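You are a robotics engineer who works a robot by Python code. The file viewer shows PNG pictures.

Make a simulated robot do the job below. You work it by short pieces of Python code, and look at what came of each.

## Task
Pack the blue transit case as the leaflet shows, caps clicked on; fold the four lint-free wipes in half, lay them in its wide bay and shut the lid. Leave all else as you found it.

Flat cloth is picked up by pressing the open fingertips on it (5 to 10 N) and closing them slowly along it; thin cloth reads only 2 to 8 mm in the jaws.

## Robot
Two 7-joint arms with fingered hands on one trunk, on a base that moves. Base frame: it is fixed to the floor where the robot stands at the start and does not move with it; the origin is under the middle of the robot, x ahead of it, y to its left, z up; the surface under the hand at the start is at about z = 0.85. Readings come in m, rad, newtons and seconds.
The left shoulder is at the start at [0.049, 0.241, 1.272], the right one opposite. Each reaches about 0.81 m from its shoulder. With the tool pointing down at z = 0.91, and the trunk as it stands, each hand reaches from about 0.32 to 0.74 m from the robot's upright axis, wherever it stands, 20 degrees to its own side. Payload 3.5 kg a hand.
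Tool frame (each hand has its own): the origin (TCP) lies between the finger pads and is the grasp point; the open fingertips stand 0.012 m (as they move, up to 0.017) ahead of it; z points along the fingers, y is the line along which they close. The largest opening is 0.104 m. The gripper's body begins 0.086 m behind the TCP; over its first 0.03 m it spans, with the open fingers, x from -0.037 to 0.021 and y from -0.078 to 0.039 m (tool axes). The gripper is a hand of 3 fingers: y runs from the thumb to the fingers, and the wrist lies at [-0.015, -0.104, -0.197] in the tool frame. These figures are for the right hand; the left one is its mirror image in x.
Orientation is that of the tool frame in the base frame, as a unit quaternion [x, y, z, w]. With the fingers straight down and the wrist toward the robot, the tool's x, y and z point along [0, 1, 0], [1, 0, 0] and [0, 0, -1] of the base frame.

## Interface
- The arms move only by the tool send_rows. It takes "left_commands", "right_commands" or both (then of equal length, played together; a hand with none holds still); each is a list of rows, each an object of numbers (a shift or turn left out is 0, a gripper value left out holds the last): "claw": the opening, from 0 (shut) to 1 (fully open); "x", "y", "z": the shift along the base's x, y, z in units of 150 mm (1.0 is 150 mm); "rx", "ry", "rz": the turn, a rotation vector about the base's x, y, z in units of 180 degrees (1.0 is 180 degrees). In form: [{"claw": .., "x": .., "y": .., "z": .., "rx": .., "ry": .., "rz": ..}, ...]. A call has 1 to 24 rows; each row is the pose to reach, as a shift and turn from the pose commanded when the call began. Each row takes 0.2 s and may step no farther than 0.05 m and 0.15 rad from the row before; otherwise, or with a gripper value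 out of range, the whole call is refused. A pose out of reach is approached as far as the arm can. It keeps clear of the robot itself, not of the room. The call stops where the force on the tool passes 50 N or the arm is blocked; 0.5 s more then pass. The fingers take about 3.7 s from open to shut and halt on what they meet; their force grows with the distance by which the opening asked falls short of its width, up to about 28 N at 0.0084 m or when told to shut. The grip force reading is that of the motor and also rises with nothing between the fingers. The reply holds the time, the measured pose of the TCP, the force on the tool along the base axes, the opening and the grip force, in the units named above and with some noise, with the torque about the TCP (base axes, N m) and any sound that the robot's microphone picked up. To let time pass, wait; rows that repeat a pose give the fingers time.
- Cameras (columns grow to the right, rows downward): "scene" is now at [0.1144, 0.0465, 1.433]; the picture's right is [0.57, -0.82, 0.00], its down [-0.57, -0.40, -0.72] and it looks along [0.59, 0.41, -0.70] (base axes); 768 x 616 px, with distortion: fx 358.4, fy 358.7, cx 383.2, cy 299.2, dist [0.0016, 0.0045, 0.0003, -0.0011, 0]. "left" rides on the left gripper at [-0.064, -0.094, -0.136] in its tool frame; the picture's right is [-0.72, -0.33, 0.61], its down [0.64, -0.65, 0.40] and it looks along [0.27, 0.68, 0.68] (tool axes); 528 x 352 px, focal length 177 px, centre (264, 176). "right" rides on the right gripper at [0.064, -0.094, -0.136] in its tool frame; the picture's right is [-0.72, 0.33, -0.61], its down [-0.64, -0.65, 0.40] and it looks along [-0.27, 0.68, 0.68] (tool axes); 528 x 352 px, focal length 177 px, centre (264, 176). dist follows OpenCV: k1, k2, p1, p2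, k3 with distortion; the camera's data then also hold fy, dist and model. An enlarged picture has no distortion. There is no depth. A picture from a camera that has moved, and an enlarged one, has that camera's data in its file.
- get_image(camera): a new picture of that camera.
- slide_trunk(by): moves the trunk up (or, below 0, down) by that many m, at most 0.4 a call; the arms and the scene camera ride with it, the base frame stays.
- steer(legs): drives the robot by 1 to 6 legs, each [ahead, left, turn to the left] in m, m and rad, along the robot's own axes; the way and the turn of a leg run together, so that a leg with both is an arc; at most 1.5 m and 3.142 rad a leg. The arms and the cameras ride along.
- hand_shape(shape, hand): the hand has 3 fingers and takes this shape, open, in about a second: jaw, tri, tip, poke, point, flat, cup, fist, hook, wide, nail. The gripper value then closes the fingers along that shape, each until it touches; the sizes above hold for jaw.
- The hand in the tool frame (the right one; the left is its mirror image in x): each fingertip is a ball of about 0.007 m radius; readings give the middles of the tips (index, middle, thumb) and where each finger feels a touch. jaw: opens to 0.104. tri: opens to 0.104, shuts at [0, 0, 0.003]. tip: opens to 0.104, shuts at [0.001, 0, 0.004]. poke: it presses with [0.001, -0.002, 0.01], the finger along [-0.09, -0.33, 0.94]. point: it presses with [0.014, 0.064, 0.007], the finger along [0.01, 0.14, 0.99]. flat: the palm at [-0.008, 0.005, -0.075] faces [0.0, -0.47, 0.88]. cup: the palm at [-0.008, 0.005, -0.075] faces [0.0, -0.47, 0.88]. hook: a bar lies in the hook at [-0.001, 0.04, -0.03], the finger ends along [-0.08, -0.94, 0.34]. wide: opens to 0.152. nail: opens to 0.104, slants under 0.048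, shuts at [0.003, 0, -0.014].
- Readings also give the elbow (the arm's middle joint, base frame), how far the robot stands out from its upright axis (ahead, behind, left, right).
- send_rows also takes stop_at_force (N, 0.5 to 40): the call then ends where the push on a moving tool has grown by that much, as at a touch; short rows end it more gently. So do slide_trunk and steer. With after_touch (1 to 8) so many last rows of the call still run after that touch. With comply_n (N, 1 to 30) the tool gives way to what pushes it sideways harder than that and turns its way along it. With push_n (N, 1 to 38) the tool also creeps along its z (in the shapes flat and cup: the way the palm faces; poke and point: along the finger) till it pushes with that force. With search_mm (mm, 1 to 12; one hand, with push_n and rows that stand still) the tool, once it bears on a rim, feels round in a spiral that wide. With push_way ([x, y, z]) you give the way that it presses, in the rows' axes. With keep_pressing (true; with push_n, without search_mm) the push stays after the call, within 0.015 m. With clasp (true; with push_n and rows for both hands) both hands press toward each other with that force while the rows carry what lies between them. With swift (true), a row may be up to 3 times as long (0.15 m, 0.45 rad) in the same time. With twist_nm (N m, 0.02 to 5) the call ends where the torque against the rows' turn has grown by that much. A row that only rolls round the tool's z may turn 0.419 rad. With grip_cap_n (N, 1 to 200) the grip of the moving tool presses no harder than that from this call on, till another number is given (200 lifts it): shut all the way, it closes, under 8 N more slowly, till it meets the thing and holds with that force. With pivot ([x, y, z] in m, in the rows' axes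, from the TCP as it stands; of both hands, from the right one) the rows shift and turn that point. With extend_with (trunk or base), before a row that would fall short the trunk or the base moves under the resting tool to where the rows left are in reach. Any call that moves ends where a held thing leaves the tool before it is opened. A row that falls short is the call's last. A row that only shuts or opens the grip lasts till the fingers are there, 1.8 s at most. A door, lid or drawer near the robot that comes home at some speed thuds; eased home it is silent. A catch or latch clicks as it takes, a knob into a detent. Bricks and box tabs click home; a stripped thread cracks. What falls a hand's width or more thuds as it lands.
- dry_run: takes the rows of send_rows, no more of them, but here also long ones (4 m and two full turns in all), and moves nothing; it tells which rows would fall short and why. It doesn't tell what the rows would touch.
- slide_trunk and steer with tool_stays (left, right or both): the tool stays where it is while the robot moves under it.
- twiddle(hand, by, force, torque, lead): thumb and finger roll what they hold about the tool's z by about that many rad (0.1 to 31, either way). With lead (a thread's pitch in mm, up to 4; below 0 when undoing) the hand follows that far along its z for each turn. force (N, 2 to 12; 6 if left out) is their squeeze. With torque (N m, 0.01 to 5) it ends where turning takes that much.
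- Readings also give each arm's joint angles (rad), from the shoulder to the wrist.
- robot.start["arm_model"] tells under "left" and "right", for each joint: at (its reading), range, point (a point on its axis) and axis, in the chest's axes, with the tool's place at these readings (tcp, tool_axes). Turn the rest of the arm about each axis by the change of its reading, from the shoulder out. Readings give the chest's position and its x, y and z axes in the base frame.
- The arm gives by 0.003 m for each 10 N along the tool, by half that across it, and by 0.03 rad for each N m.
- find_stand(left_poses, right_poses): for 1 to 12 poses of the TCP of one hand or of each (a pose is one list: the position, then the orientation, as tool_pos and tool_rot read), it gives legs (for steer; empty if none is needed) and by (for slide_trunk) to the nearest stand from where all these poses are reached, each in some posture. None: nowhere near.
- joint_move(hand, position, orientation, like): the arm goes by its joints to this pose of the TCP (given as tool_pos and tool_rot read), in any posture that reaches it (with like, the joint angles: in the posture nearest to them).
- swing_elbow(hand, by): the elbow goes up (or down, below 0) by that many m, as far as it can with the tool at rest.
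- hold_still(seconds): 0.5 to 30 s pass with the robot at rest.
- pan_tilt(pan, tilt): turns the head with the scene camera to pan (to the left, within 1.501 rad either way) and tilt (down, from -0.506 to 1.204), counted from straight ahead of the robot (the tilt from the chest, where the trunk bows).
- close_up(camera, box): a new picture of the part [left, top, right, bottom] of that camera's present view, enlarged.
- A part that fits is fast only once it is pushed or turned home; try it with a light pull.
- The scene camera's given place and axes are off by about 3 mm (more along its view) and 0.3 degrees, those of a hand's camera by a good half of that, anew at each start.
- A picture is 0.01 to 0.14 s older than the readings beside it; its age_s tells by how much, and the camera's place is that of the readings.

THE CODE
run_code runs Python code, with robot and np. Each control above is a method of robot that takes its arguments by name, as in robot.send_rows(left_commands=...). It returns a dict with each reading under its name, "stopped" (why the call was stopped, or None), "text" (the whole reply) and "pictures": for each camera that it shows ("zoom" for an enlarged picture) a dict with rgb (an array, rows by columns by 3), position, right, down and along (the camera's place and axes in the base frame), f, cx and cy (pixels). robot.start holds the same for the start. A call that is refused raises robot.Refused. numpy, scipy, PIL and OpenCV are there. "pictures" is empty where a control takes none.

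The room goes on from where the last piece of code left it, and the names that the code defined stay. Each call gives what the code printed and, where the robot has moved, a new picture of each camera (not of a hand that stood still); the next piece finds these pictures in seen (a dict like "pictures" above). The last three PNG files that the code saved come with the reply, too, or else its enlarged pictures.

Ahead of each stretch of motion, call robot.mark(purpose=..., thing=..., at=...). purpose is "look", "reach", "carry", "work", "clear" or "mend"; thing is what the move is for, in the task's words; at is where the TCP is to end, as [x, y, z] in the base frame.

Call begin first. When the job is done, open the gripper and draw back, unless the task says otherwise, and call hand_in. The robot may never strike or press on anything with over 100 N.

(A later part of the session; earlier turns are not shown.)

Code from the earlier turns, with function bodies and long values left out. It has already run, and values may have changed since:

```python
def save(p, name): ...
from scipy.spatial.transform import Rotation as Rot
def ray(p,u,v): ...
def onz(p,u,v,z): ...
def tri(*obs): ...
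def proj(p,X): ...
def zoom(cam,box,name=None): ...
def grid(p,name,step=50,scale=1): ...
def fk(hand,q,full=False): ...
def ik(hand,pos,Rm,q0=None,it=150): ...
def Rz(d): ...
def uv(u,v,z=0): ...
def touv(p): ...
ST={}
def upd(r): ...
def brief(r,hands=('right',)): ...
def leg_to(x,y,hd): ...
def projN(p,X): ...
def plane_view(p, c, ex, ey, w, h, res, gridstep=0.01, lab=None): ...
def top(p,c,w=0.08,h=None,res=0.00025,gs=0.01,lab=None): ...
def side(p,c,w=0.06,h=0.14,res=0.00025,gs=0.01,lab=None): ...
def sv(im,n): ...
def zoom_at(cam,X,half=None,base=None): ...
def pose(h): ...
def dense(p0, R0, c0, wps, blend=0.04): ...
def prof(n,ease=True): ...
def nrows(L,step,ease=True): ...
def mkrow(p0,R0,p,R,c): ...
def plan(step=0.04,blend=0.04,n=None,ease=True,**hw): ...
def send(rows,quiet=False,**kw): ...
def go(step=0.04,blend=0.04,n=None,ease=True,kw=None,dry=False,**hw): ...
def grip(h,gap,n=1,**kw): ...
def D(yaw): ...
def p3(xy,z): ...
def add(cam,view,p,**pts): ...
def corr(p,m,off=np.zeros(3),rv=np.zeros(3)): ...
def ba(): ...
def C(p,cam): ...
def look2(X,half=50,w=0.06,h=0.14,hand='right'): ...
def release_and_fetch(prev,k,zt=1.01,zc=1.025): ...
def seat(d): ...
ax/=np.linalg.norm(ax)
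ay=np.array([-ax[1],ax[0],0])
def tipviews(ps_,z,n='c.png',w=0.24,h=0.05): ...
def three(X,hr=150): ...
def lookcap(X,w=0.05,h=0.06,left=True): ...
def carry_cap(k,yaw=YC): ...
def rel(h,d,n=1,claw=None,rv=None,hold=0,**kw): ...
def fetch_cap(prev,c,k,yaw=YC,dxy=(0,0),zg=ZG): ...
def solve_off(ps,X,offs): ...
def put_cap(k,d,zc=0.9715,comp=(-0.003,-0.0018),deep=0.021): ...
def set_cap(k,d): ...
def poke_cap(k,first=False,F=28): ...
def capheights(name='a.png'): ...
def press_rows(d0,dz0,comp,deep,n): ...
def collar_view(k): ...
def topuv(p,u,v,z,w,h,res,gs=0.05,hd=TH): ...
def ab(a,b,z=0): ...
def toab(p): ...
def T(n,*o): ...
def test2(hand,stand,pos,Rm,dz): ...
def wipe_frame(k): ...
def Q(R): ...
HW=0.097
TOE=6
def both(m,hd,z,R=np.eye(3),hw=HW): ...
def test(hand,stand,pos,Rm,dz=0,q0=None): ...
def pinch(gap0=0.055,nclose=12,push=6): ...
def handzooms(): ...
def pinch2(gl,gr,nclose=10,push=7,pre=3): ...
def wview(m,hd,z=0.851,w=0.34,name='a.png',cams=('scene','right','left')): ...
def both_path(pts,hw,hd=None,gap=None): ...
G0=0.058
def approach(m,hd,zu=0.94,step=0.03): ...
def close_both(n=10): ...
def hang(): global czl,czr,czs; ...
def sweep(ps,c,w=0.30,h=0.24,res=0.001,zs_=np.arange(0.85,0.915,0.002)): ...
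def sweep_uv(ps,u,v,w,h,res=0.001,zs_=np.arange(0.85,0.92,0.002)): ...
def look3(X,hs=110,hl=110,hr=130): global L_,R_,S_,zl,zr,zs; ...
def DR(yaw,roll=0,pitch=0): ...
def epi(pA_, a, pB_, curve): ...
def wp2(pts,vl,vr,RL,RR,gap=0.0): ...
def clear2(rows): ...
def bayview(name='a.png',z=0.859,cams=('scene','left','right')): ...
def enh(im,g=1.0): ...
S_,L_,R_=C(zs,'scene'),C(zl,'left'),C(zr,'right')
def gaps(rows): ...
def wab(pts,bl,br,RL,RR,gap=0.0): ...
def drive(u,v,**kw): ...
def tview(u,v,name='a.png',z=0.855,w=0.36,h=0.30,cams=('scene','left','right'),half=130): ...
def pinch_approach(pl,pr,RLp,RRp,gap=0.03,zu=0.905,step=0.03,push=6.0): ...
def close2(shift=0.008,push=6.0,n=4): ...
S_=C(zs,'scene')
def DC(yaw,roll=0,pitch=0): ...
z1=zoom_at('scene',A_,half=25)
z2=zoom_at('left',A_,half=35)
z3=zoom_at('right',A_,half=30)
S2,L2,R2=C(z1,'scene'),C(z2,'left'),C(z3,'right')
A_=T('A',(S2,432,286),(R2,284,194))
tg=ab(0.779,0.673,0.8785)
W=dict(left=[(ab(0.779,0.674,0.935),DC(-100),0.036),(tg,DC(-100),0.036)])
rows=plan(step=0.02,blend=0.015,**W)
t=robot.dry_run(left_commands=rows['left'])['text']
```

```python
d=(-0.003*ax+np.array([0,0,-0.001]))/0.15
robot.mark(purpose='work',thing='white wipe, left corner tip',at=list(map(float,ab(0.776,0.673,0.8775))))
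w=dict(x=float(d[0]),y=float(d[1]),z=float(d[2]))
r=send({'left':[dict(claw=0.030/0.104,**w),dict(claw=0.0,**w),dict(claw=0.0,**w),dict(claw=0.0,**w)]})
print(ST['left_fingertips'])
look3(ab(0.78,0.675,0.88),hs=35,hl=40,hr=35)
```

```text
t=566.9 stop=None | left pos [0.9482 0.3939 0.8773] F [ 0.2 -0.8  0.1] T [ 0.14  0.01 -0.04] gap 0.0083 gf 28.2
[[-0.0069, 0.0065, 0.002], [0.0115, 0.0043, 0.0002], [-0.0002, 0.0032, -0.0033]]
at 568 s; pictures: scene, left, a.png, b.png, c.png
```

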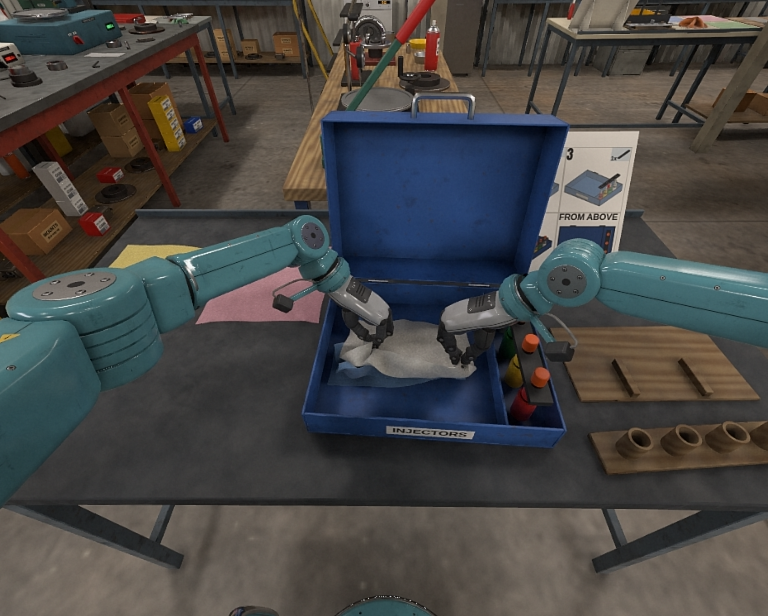

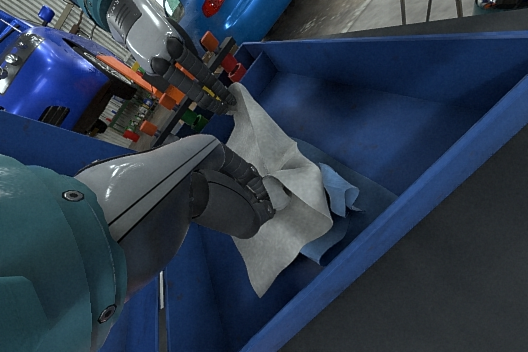

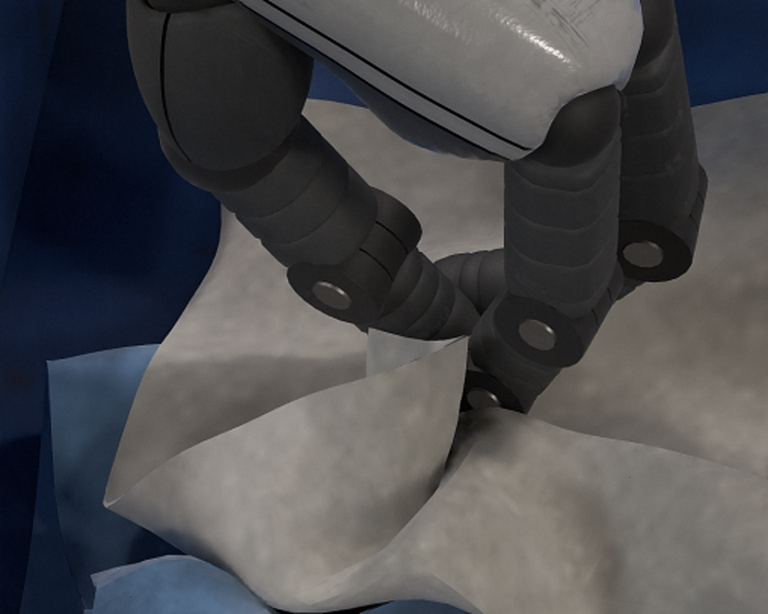

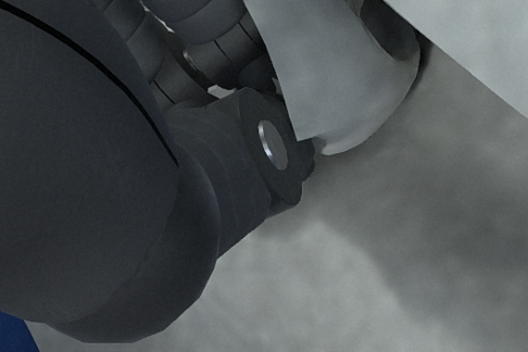

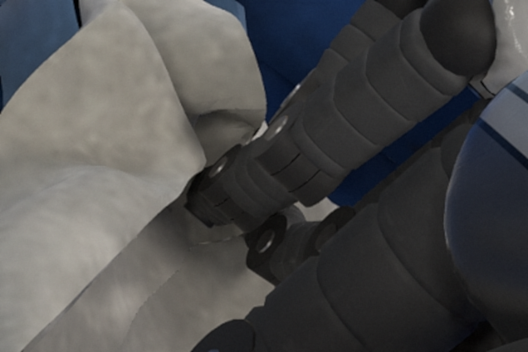

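```python
robot.mark(purpose='work',thing='white wipe, left corner tip',at=list(map(float,ab(0.778,0.69,0.91))))
r=go(left=[(ab(0.778,0.688,0.908),DC(-100),0.0)],step=0.012)
print(ST['left_fingertips'])
look3(ab(0.77,0.68,0.89),hs=45,hl=50,hr=45)
```

```text
t=569.0 stop=None | left pos [0.955  0.4075 0.9077] F [-0.5 -1.  -0.4] T [ 0.06  0.   -0.01] gap 0.0004 gf 28.6
[[-0.0064, 0.0059, 0.0037], [0.0125, 0.004, 0.0013], [0.0009, 0.0037, -0.0018]]
at 569 s; pictures: scene, left, a.png, b.png, c.png
```

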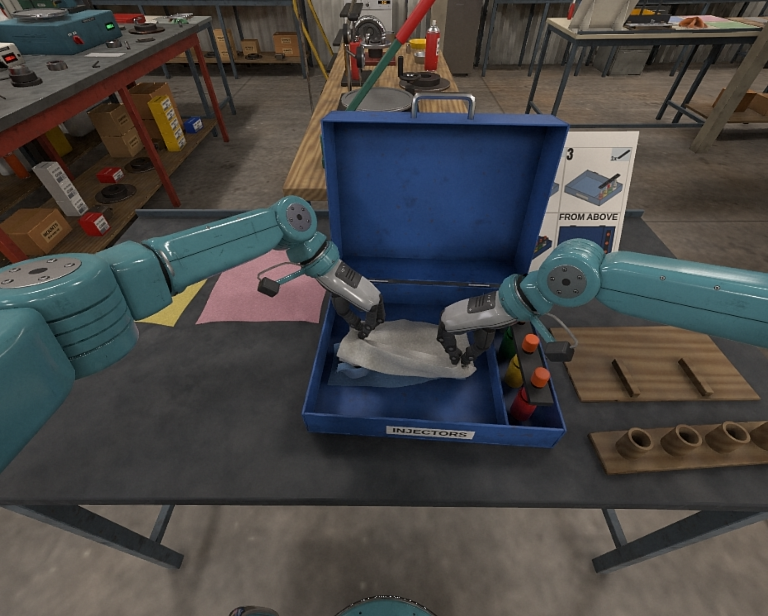

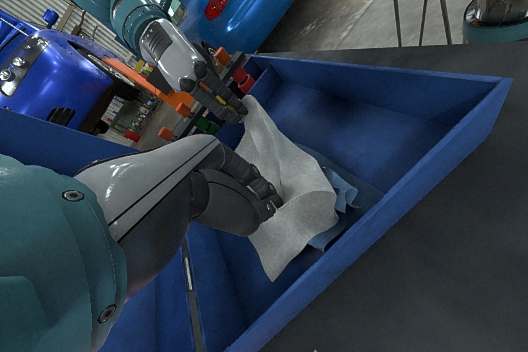

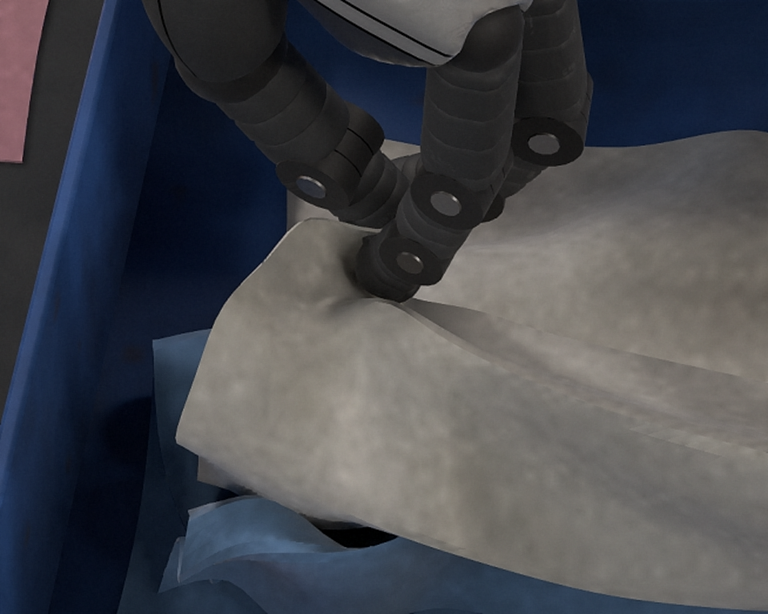

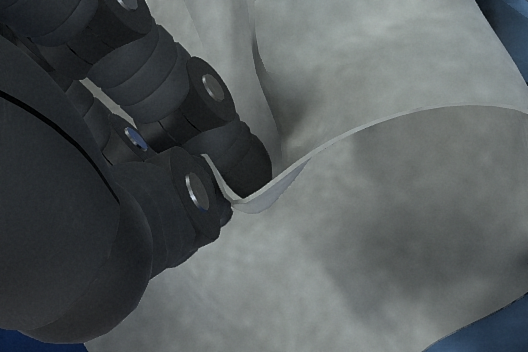

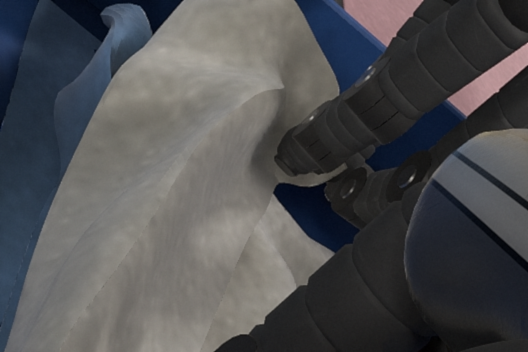

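```python
W=dict(left=[(ab(0.795,0.694,0.905),DC(-95),0),(ab(0.815,0.698,0.893),DC(-90),0)],
       right=[(ab(0.77,0.518,0.914),DC(76),0),(ab(0.812,0.519,0.897),DC(76),0)])
rows=plan(step=0.016,blend=0.04,**W); print(len(rows['left']),clear2(rows)); print(gaps(rows))
t=robot.dry_run(left_commands=rows['left'],right_commands=rows['right'])['text']; print(t)
if t.startswith('every') and max(gaps(rows))<0.183:
    robot.mark(purpose='work',thing='white wipe (fold top half over)',at=list(map(float,ab(0.812,0.519,0.897))))
    r=send(rows)
    zs=zoom_at('scene',ab(0.79,0.60,0.87),half=100); save(zs,'a.png')
    zl=zoom_at('left',ab(0.80,0.70,0.87),half=70); save(zl,'b.png')
    zr=zoom_at('right',ab(0.80,0.50,0.87),half=70); save(zr,'c.png')
    S_,L_,R_=C(zs,'scene'),C(zl,'left'),C(zr,'right')
```

```text
8 [0.139, 0.138, 0.138, 0.138, 0.138, 0.139, 0.139, 0.14]
[0.178, 0.178, 0.178, 0.178, 0.178, 0.178, 0.179, 0.179]
every row is in reach
left fingertips at the last pose, as now bent (base frame): [[0.986, 0.403, 0.89], [1.004, 0.398, 0.892], [0.993, 0.401, 0.895]]
right fingertips at the last pose, as now bent (base frame): [[0.93, 0.242, 0.893], [0.944, 0.233, 0.893], [0.928, 0.229, 0.894]]
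t=571.2 stop=None | left pos [0.9938 0.4056 0.893 ] F [-0.8 -0.7  0.2] T [ 0.1  -0.08  0.02] gap 0.0004 gf 28.3 | right pos [0.9347 0.2367 0.8966] F [-0.1  0.6  1.2] T [-0.15  0.   -0.01] gap 0.0000 gf 27.9
at 571 s; pictures: scene, right, left, a.png, b.png, c.png
```

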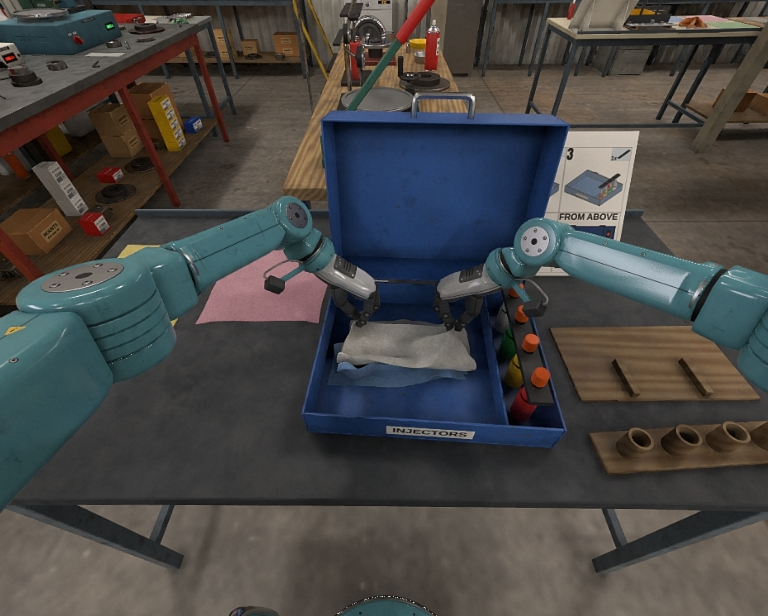

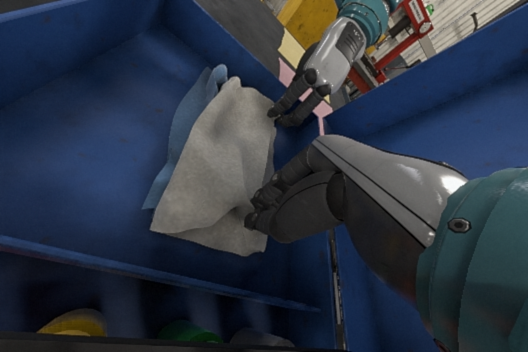

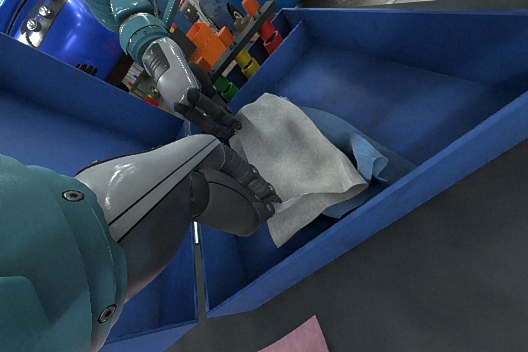

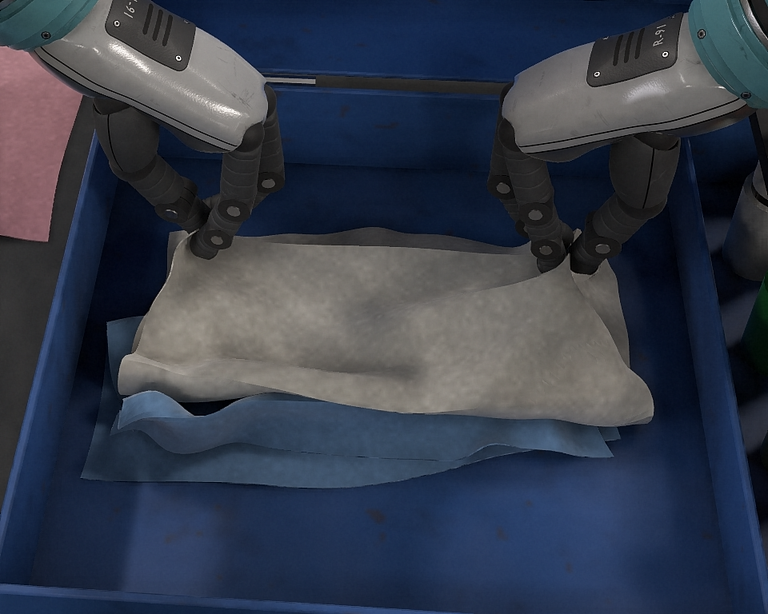

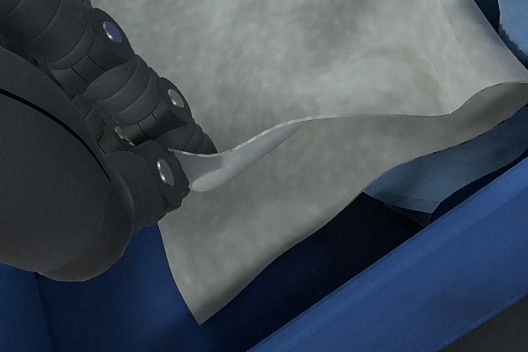

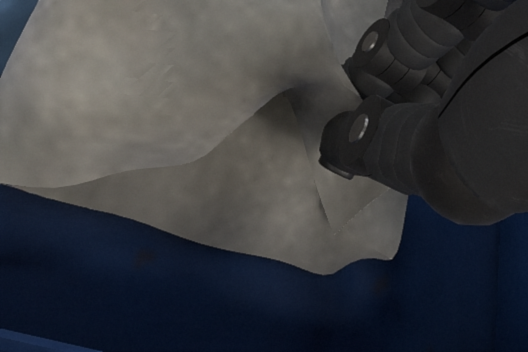

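```python
T('BL',(S_,169,232),(L_,200,324))
print('BL',toab(onz(L_,200,324,0.859)))
print('BR',toab(onz(R_,393,260,0.862)),toab(onz(R_,325,274,0.86)))
for z in (0.865,0.87,0.875): print('D',toab(onz(R_,334,234,z)))
T('A',(S_,215,197),(L_,168,149))
T('foldL',(S_,120,385),(L_,528,84))
print(toab(onz(S_,650,420,0.865)),toab(onz(S_,380,228,0.86)))
```

```text
BL [1.0282 0.414  0.8542] ab [0.8454 0.717  0.8542] uv [0.8884 0.6629 0.8542] [0.0004, 0.0004]
BL [0.8424 0.7193 0.859 ]
BR [0.8504 0.4943 0.862 ] [0.8293 0.4851 0.86  ]
D [0.8267 0.4946 0.865 ]
D [0.8237 0.493  0.87  ]
D [0.8207 0.4915 0.875 ]
A [0.9933 0.3976 0.9032] ab [0.8173 0.6905 0.9032] uv [0.8587 0.6382 0.9032] [0.0086, 0.0086]
foldL [0.9263 0.4552 0.872 ] ab [0.7356 0.7239 0.872 ] uv [0.7793 0.6767 0.872 ] [0.0005, 0.0005]
[0.7377 0.4791 0.865 ] [0.8508 0.6058 0.86  ]
at 571 s; pictures: none, as the robot has not moved
```

```python
W=dict(left=[(ab(0.830,0.699,0.886),DC(-90),0),(ab(0.837,0.699,0.876),DC(-90),0)],
       right=[(ab(0.828,0.519,0.892),DC(76),0),(ab(0.836,0.518,0.880),DC(76),0)])
rows=plan(step=0.012,blend=0.02,**W); print(len(rows['left']),clear2(rows)); print(gaps(rows))
t=robot.dry_run(left_commands=rows['left'],right_commands=rows['right'])['text']; print(t)
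if t.startswith('every') and max(gaps(rows))<0.184:
    robot.mark(purpose='work',thing='white wipe (set its corners)',at=list(map(float,ab(0.836,0.518,0.88))))
    r=send(rows)
    robot.mark(purpose='clear',thing='white wipe',at=list(map(float,ab(0.836,0.518,0.93))))
    r=send({'left':[dict(claw=0.018/0.104)]*2,'right':[dict(claw=0.024/0.104)]*2})
    W=dict(left=[(ab(0.839,0.703,0.89),DC(-90),0.018),(ab(0.84,0.705,0.93),DC(-90),0.018)],
       right=[(ab(0.837,0.518,0.894),DC(76),0.024),(ab(0.838,0.518,0.934),DC(76),0.024)])
    r=go(step=0.02,blend=0.01,**W)
    zs=zoom_at('scene',ab(0.79,0.60,0.87),half=100); save(zs,'a.png')
    zl=zoom_at('left',ab(0.80,0.70,0.87),half=70); save(zl,'b.png')
    zr=zoom_at('right',ab(0.80,0.50,0.87),half=70); save(zr,'c.png')
    S_,L_,R_=C(zs,'scene'),C(zl,'left'),C(zr,'right')
```

```text
3 [0.14, 0.141, 0.142]
[0.18, 0.181, 0.181]
left hand would fall short: row 2, 3 (row 2: the arm is stretched; short by 0.009 m and 0.0 rad; the last pose is in reach with the trunk moved by -0.15 m; with extend_with the robot looks for a place from which the rows are in reach)
left fingertips at the last pose, as now bent (base frame): [[1.007, 0.397, 0.873], [1.025, 0.392, 0.875], [1.015, 0.394, 0.878]]
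right fingertips at the last pose, as now bent (base frame): [[0.952, 0.234, 0.876], [0.966, 0.226, 0.876], [0.95, 0.22, 0.878]]
at 571 s; pictures: scene
```

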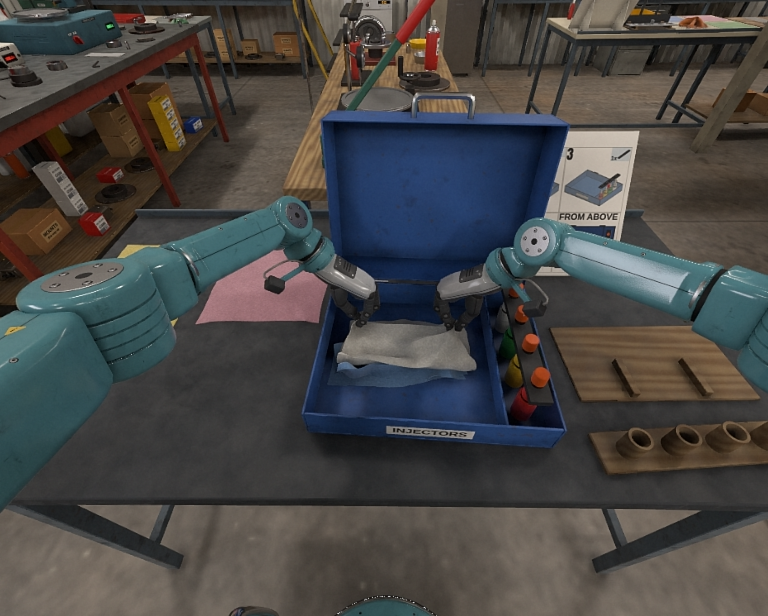

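```python
def lean(Rm,deg): return Rot.from_rotvec(-np.radians(deg)*np.array(ay)).as_matrix()@Rm
RLn=lean(DC(-86),7); print(RLn[:,2]@ax)
W=dict(left=[(ab(0.830,0.699,0.886),lean(DC(-88),5),0),(ab(0.836,0.699,0.877),RLn,0)],
       right=[(ab(0.828,0.519,0.892),DC(76),0),(ab(0.836,0.518,0.880),DC(76),0)])
rows=plan(step=0.012,blend=0.02,**W); print(len(rows['left']),clear2(rows)); print(gaps(rows))
t=robot.dry_run(left_commands=rows['left'],right_commands=rows['right'])['text']; print(t)
if t.startswith('every') and max(gaps(rows))<0.184:
    robot.mark(purpose='work',thing='white wipe (set its corners)',at=list(map(float,ab(0.836,0.518,0.88))))
    r=send(rows)
    robot.mark(purpose='clear',thing='white wipe',at=list(map(float,ab(0.836,0.518,0.93))))
    r=send({'left':[dict(claw=0.018/0.104)]*2,'right':[dict(claw=0.024/0.104)]*2})
    W=dict(left=[(ab(0.838,0.703,0.89),RLn,0.018),(ab(0.839,0.705,0.93),RLn,0.018)],
       right=[(ab(0.837,0.518,0.894),DC(76),0.024),(ab(0.838,0.518,0.934),DC(76),0.024)])
    r=go(step=0.02,blend=0.01,**W)
    zs=zoom_at('scene',ab(0.79,0.60,0.87),half=100); save(zs,'a.png')
    zl=zoom_at('left',ab(0.80,0.70,0.87),half=70); save(zl,'b.png')
    zr=zoom_at('right',ab(0.80,0.50,0.87),half=70); save(zr,'c.png')
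    S_,L_,R_=C(zs,'scene'),C(zl,'left'),C(zr,'right')
```

```text
0.12228131592904999
6 [0.14, 0.14, 0.141, 0.141, 0.142, 0.142]
[0.179, 0.18, 0.18, 0.181, 0.181, 0.181]
every row is in reach
left fingertips at the last pose, as now bent (base frame): [[1.007, 0.396, 0.874], [1.024, 0.393, 0.878], [1.014, 0.395, 0.879]]
right fingertips at the last pose, as now bent (base frame): [[0.952, 0.234, 0.876], [0.966, 0.226, 0.876], [0.95, 0.22, 0.878]]
t=573.4 stop=None | left pos [1.0135 0.3998 0.8773] F [-0.5 -0.9  0.4] T [0.02 0.01 0.02] gap 0.0004 gf 27.6 | right pos [0.9564 0.2276 0.8802] F [0.3 0.9 0.5] T [-0.01  0.03  0.03] gap 0.0000 gf 28.2
t=574.8 stop=None | left pos [1.0136 0.4    0.8773] F [-0.3 -0.1  0.2] T [ 0.04 -0.03  0.05] gap 0.0209 gf 0.1 | right pos [0.9567 0.2283 0.8801] F [ 0.2 -0.2  0.5] T [-0.03  0.04  0.02] gap 0.0259 gf 0.0
t=576.2 stop=None | left pos [1.0184 0.4047 0.9299] F [ 0.1 -0.6 -0.3] T [ 0.06  0.03 -0.02] gap 0.0212 gf 0.0 | right pos [0.9579 0.2272 0.9341] F [-0.8 -0.1 -0.4] T [ 0.03 -0.11 -0.07] gap 0.0259 gf 0.1
at 576 s; pictures: scene, right, left, a.png, b.png, c.png
```

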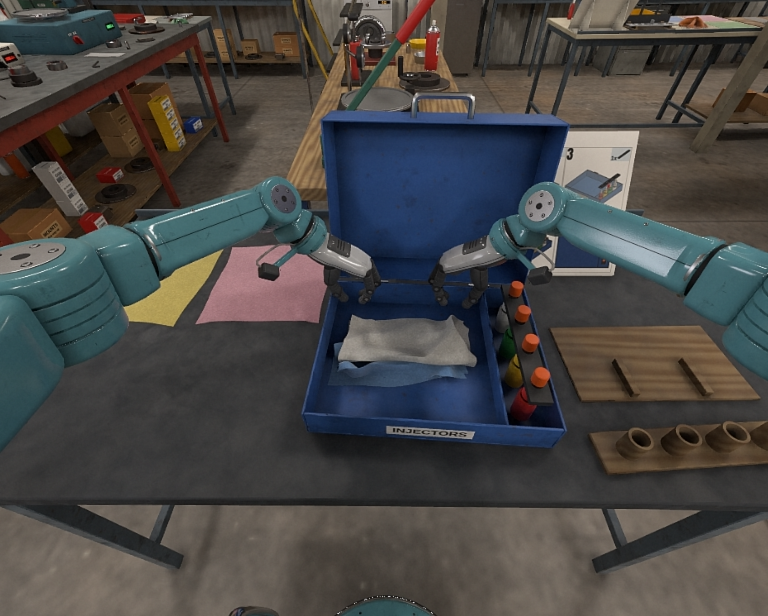

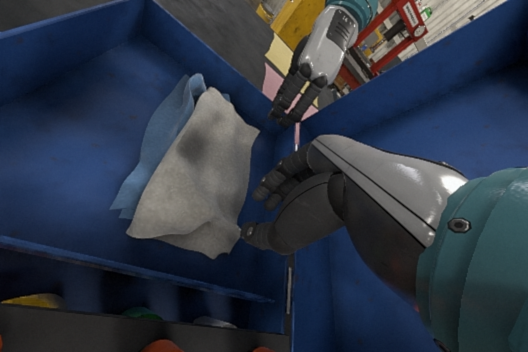

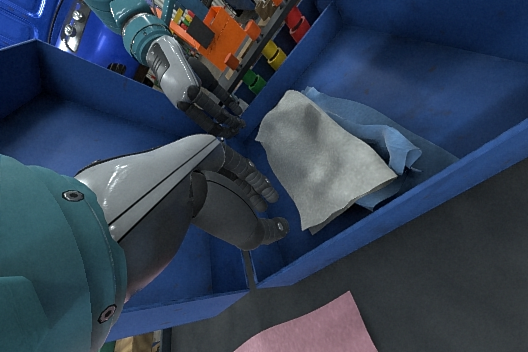

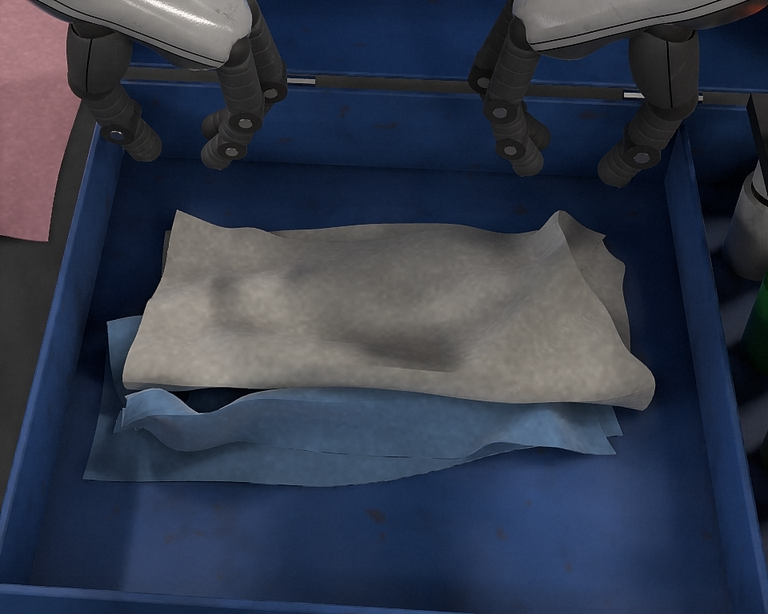

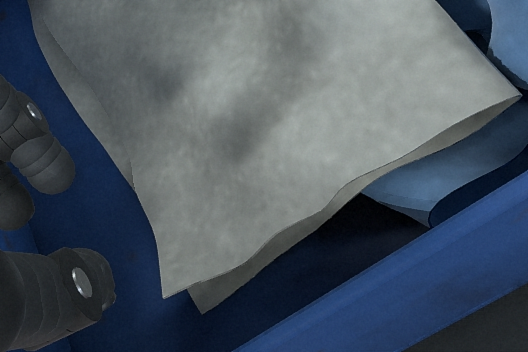

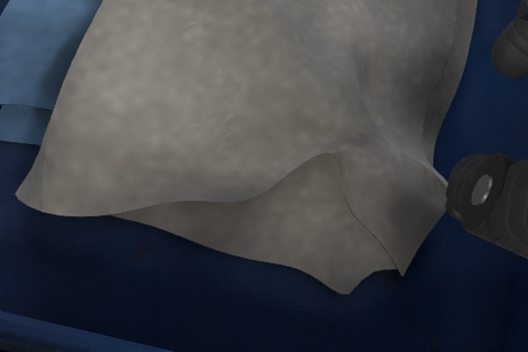

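```python
print('TOE,HW,G0',TOE,HW,G0, 'trunk',ST['trunk travel left (down, up)'],ST['chest position'])
G1=0.036; PSI=-8
W=dict(left=[(ab(0.82,0.70,0.975),DC(-75),G1),(uv(0.78,0.70,1.0),DR(PSI),G1)],
       right=[(ab(0.82,0.52,0.98),DC(66),G1),(uv(0.78,0.49,1.0),DR(PSI),G1)])
rows=plan(step=0.04,blend=0.03,**W); print(len(rows['left']),clear2(rows))
t=robot.dry_run(left_commands=rows['left'],right_commands=rows['right'])['text']; print(t)
if t.startswith('every') and min(clear2(rows))>0.07:
    robot.mark(purpose='reach',thing='pink wipe',at=list(map(float,uv(1.009,0.756,0.865))))
    r=send(rows)
```

```text
TOE,HW,G0 6 0.097 0.058 trunk [-0.338, 0.416] [0.4553, 0.4895, 1.2441]
14 [0.147, 0.144, 0.145, 0.15, 0.155, 0.161, 0.167, 0.174, 0.168, 0.146, 0.125, 0.105, 0.091, 0.085]
every row is in reach
left fingertips at the last pose, as now bent (base frame): [[0.945, 0.466, 0.996], [0.952, 0.481, 0.996], [0.917, 0.484, 0.998]]
right fingertips at the last pose, as now bent (base frame): [[0.9, 0.273, 0.996], [0.893, 0.257, 0.996], [0.861, 0.283, 0.997]]
t=579.5 stop=None | left pos [0.9332 0.4772 1.0002] F [ 0.  -0.5 -0.3] T [ 0.07 -0.03  0.04] gap 0.0371 gf 0.1 | right pos [0.8794 0.2744 1.0003] F [0.2 0.4 0.1] T [-0.07  0.03 -0.02] gap 0.0349 gf 0.1
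at 580 s; pictures: scene, right, left
```

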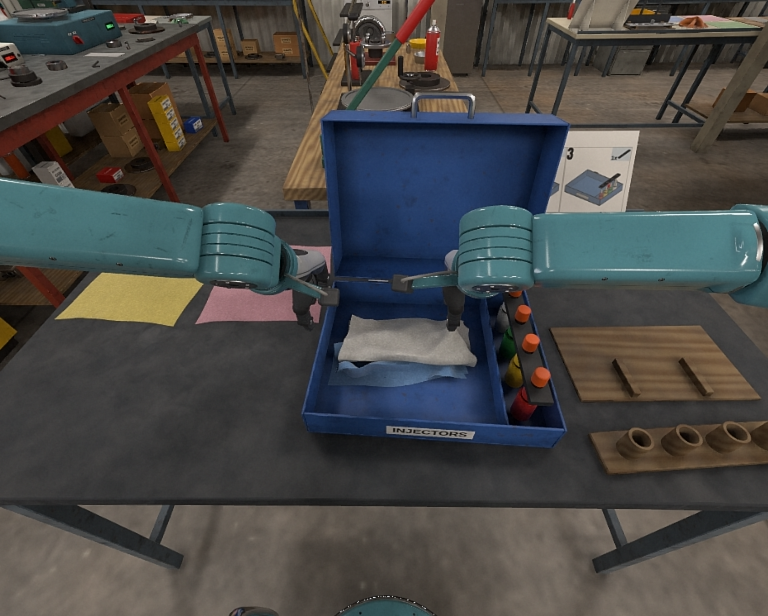

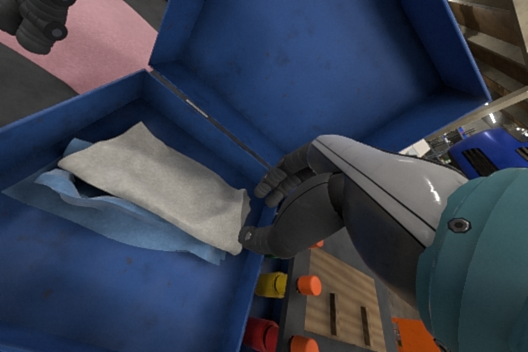

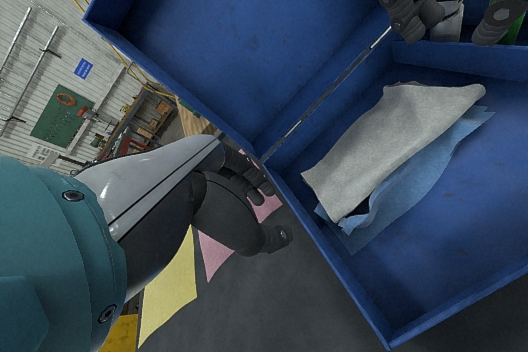

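```python
robot.mark(purpose='reach',thing='pink wipe',at=list(map(float,uv(1.009,0.756,0.865))))
r=drive(0.32,0.865)
print(ST['stands out'])
tview(1.009,0.852,'a.png',z=0.852,w=0.32,h=0.32,half=110)
```

```text
t=581.7 stop=None | left pos [1.0382 0.7295 1.0003] F [-0.2 -0.8  0.1] T [ 0.12 -0.04  0.08] gap 0.0371 gf 0.0 | right pos [0.9847 0.5273 1.0005] F [-0.1  0.  -0.4] T [-0.02 -0.03  0.01] gap 0.0349 gf 0.1
base [0.3178 0.8614 0.    ] -15.2406773504799 L [0.8174 0.9705 1.0003] R [0.8173 0.7613 1.0005]
[0.56, 0.24, 0.46, 0.43]
at 582 s; pictures: scene, right, left, a.png
```

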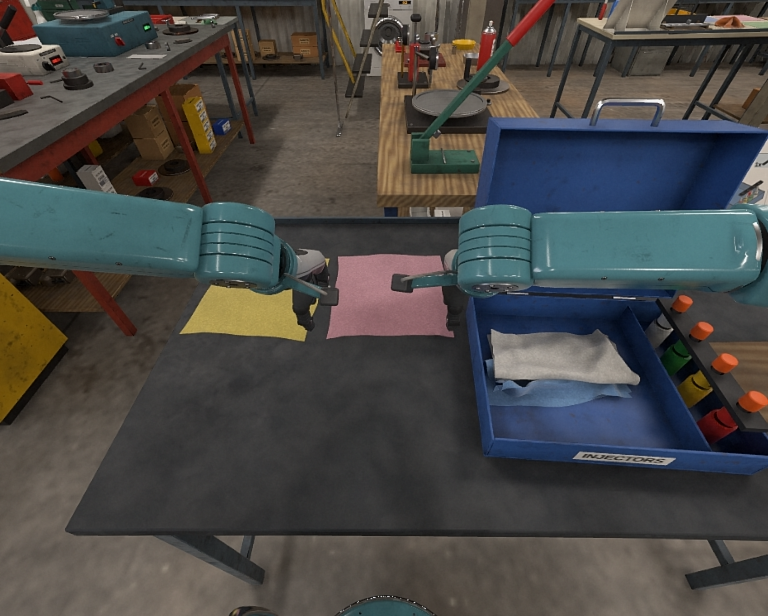

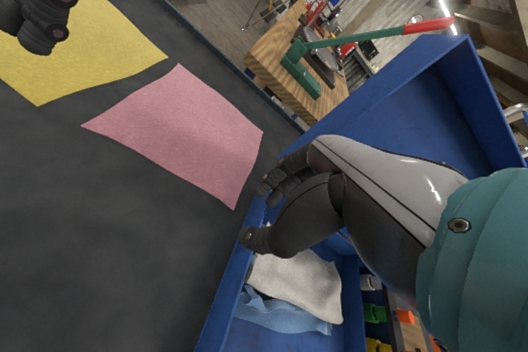

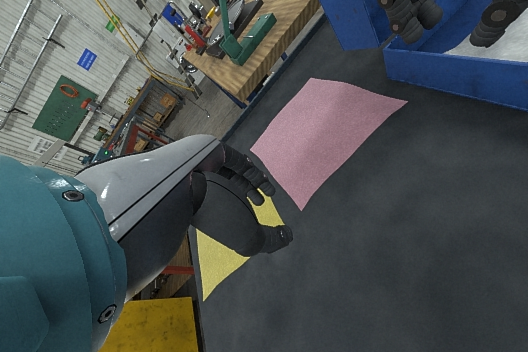

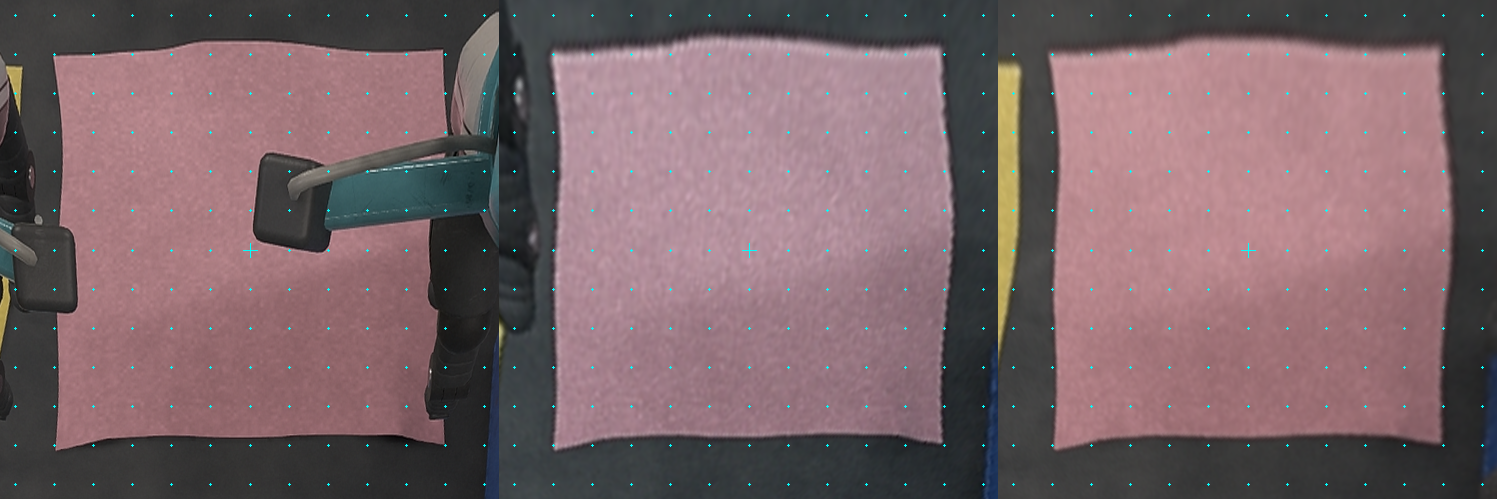

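```python
pl_,pr_=uv(1.010,0.956,0.8655),uv(1.0135,0.756,0.8655)
Rp=DR(PSI)
W=dict(left=[(uv(0.97,0.958,0.925),Rp,G1),(p3(pl_,0.885),Rp,G1),(pl_,Rp,G1)],right=[(uv(0.973,0.758,0.925),Rp,G1),(p3(pr_,0.885),Rp,G1),(pr_,Rp,G1)])
rows=plan(step=0.035,blend=0.025,**W); c=clear2(rows); print(len(rows['left']),c)
t=robot.dry_run(left_commands=rows['left'],right_commands=rows['right'])['text']; print(t)
if t.startswith('every') and min(c)>0.07:
    robot.mark(purpose='reach',thing='pink wipe',at=list(map(float,pr_)))
    send(rows)
    T0={h:np.array(ST[h+'_wrist_torque']) for h in('left','right')}
    rr=[dict(claw=G1/0.104)]*3
    send({'left':rr,'right':rr},push_n=6.0)
    for h in T0: print(h,touv(pose(h)[0]),ST[h+'_fingertips'],np.round((np.array(ST[h+'_wrist_torque'])-T0[h])@pose(h)[1],3),ST.get(h+'_touch'))
    tview(1.009,0.852,'a.png',z=0.852,w=0.32,h=0.32,half=110)
```

```text
9 [0.084, 0.082, 0.08, 0.079, 0.077, 0.076, 0.076, 0.076, 0.076]
every row is in reach
left fingertips at the last pose, as now bent (base frame): [[1.241, 0.651, 0.862], [1.248, 0.666, 0.862], [1.197, 0.676, 0.864]]
right fingertips at the last pose, as now bent (base frame): [[1.198, 0.467, 0.861], [1.191, 0.452, 0.861], [1.15, 0.481, 0.863]]
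t=584.0 stop=None | left pos [1.2202 0.6658 0.865 ] F [-0.2 -0.2  0.5] T [0.08 0.01 0.06] gap 0.0371 gf 0.1 | right pos [1.1733 0.4711 0.8654] F [-0.3  0.2  0.9] T [-0.04  0.02 -0.01] gap 0.0349 gf 0.1
t=585.2 stop=None | left pos [1.2217 0.6658 0.8624] F [0.2 0.3 7.7] T [0.19 0.25 0.05] gap 0.0367 gf 0.1 | right pos [1.1729 0.4722 0.8624] F [ 0.3 -1.   4. ] T [-0.03  0.02  0.01] gap 0.0353 gf 0.0
left [1.0111 0.9558 0.8624] [[-0.0063, 0.0253, 0.0042], [0.0113, 0.0257, 0.0038], [0.0004, -0.0263, 0.0029]] [0.264 0.009 0.01 ] [None, None, [-0.0042, -0.0267, 0.012]]
right [1.0134 0.7561 0.8624] [[0.0058, 0.0247, 0.0039], [-0.0108, 0.0252, 0.0039], [-0.0002, -0.0247, 0.0026]] [ 0.004  0.009 -0.02 ] [[0.004, 0.0076, 0.0039], [-0.0078, 0.0092, 0.0029], [-0.0006, -0.0107, 0.002]]
at 585 s; pictures: scene, right, left, a.png
```

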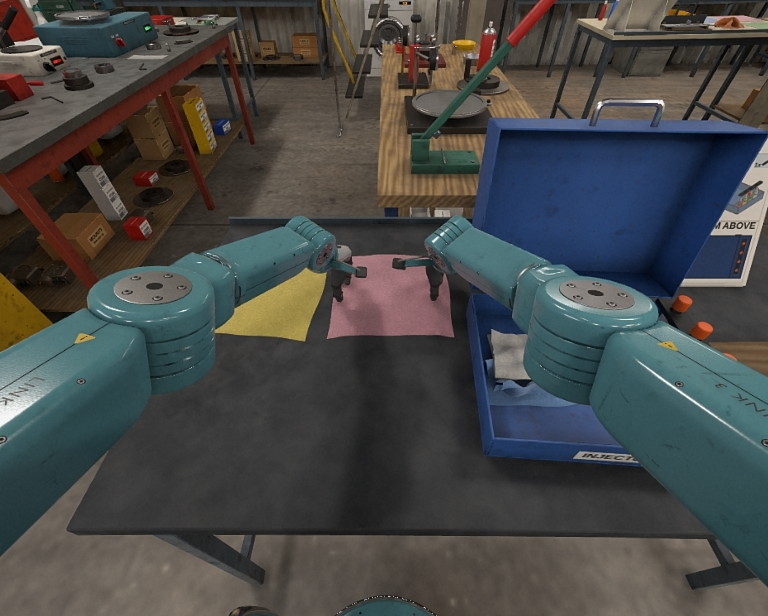

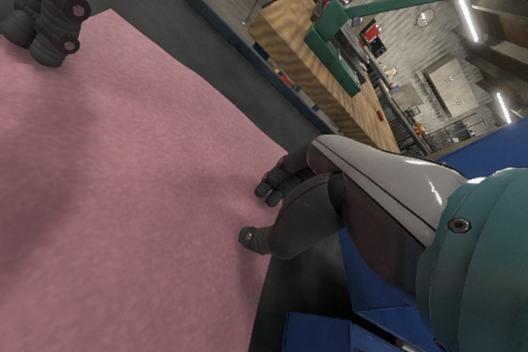

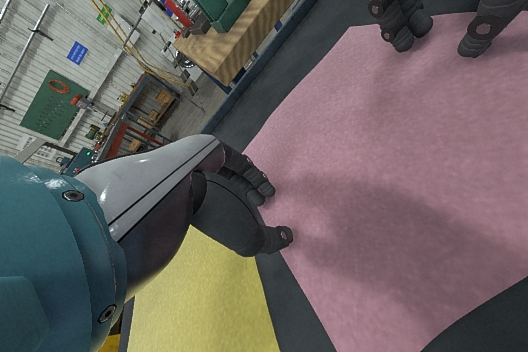

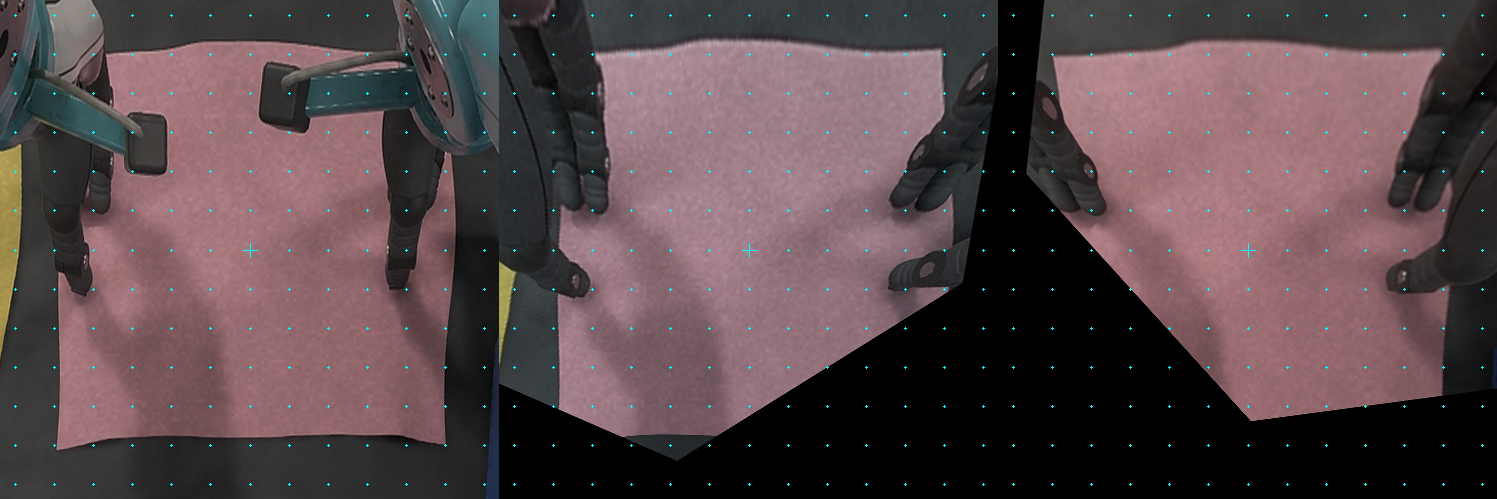

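```python
def close_thumb_still(pitch,gap0,push=6.0):
    rows={}
    gs=[gap0,gap0]+list(np.arange(gap0-0.005,0.013,-0.005))
    sh=[(gap0-g)/2 for g in gs]
    while sh[-1]<gap0/2-1e-6:
        sh.append(min(gap0/2,sh[-1]+0.0026)); gs.append(0.0)
    for h in ('left','right'):
        Rm=pose(h)[1]; y=Rm[:,1].copy(); y[2]=0; rv=Rm[:,0]*(-pitch[h])/180
        rows[h]=[dict(claw=float(g/0.104),x=float(-y[0]*s/0.15),y=float(-y[1]*s/0.15),rx=float(rv[0]),ry=float(rv[1]),rz=float(rv[2])) for g,s in zip(gs,sh)]
        rows[h]+= [dict(rows[h][-1])]*3
    return send(rows,push_n=push)
robot.mark(purpose='work',thing='pink wipe (pinch its midline)',at=list(map(float,uv(0.996,0.758,0.8625))))
r=close_thumb_still({'left':-1.1,'right':-0.3},G1)
for h in ('left','right'): print(h,touv(pose(h)[0]),ST[h+'_fingertips'])
tview(1.009,0.852,'a.png',z=0.852,w=0.32,h=0.32,half=110)
zl=zoom_at('left',pose('left')[0],half=45); save(zl,'b.png')
zr=zoom_at('right',pose('right')[0],half=45); save(zr,'c.png')
```

```text
t=588.7 stop=stopped in row 13 (left hand): the held thing left the tool; the commanded pose is now the measured one | left pos [1.2058 0.6722 0.8625] F [ 0.2 -0.6  2.3] T [ 0.01 -0.06  0.04] gap 0.0054 gf 0.2 | right pos [1.1571 0.4788 0.8618] F [-0.5  0.8  0.9] T [-0.08 -0.01 -0.02] gap 0.0000 gf 28.4
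left [0.9941 0.9579 0.8625] [[-0.0059, 0.0183, 0.0043], [0.011, 0.0135, 0.0041], [-0.0005, -0.0009, 0.0014]]
right [0.9964 0.7585 0.8618] [[0.0068, 0.0008, 0.003], [-0.012, 0.0104, 0.0028], [-0.003, 0.0065, -0.0005]]
at 589 s; pictures: scene, right, left, a.png, b.png, c.png
```

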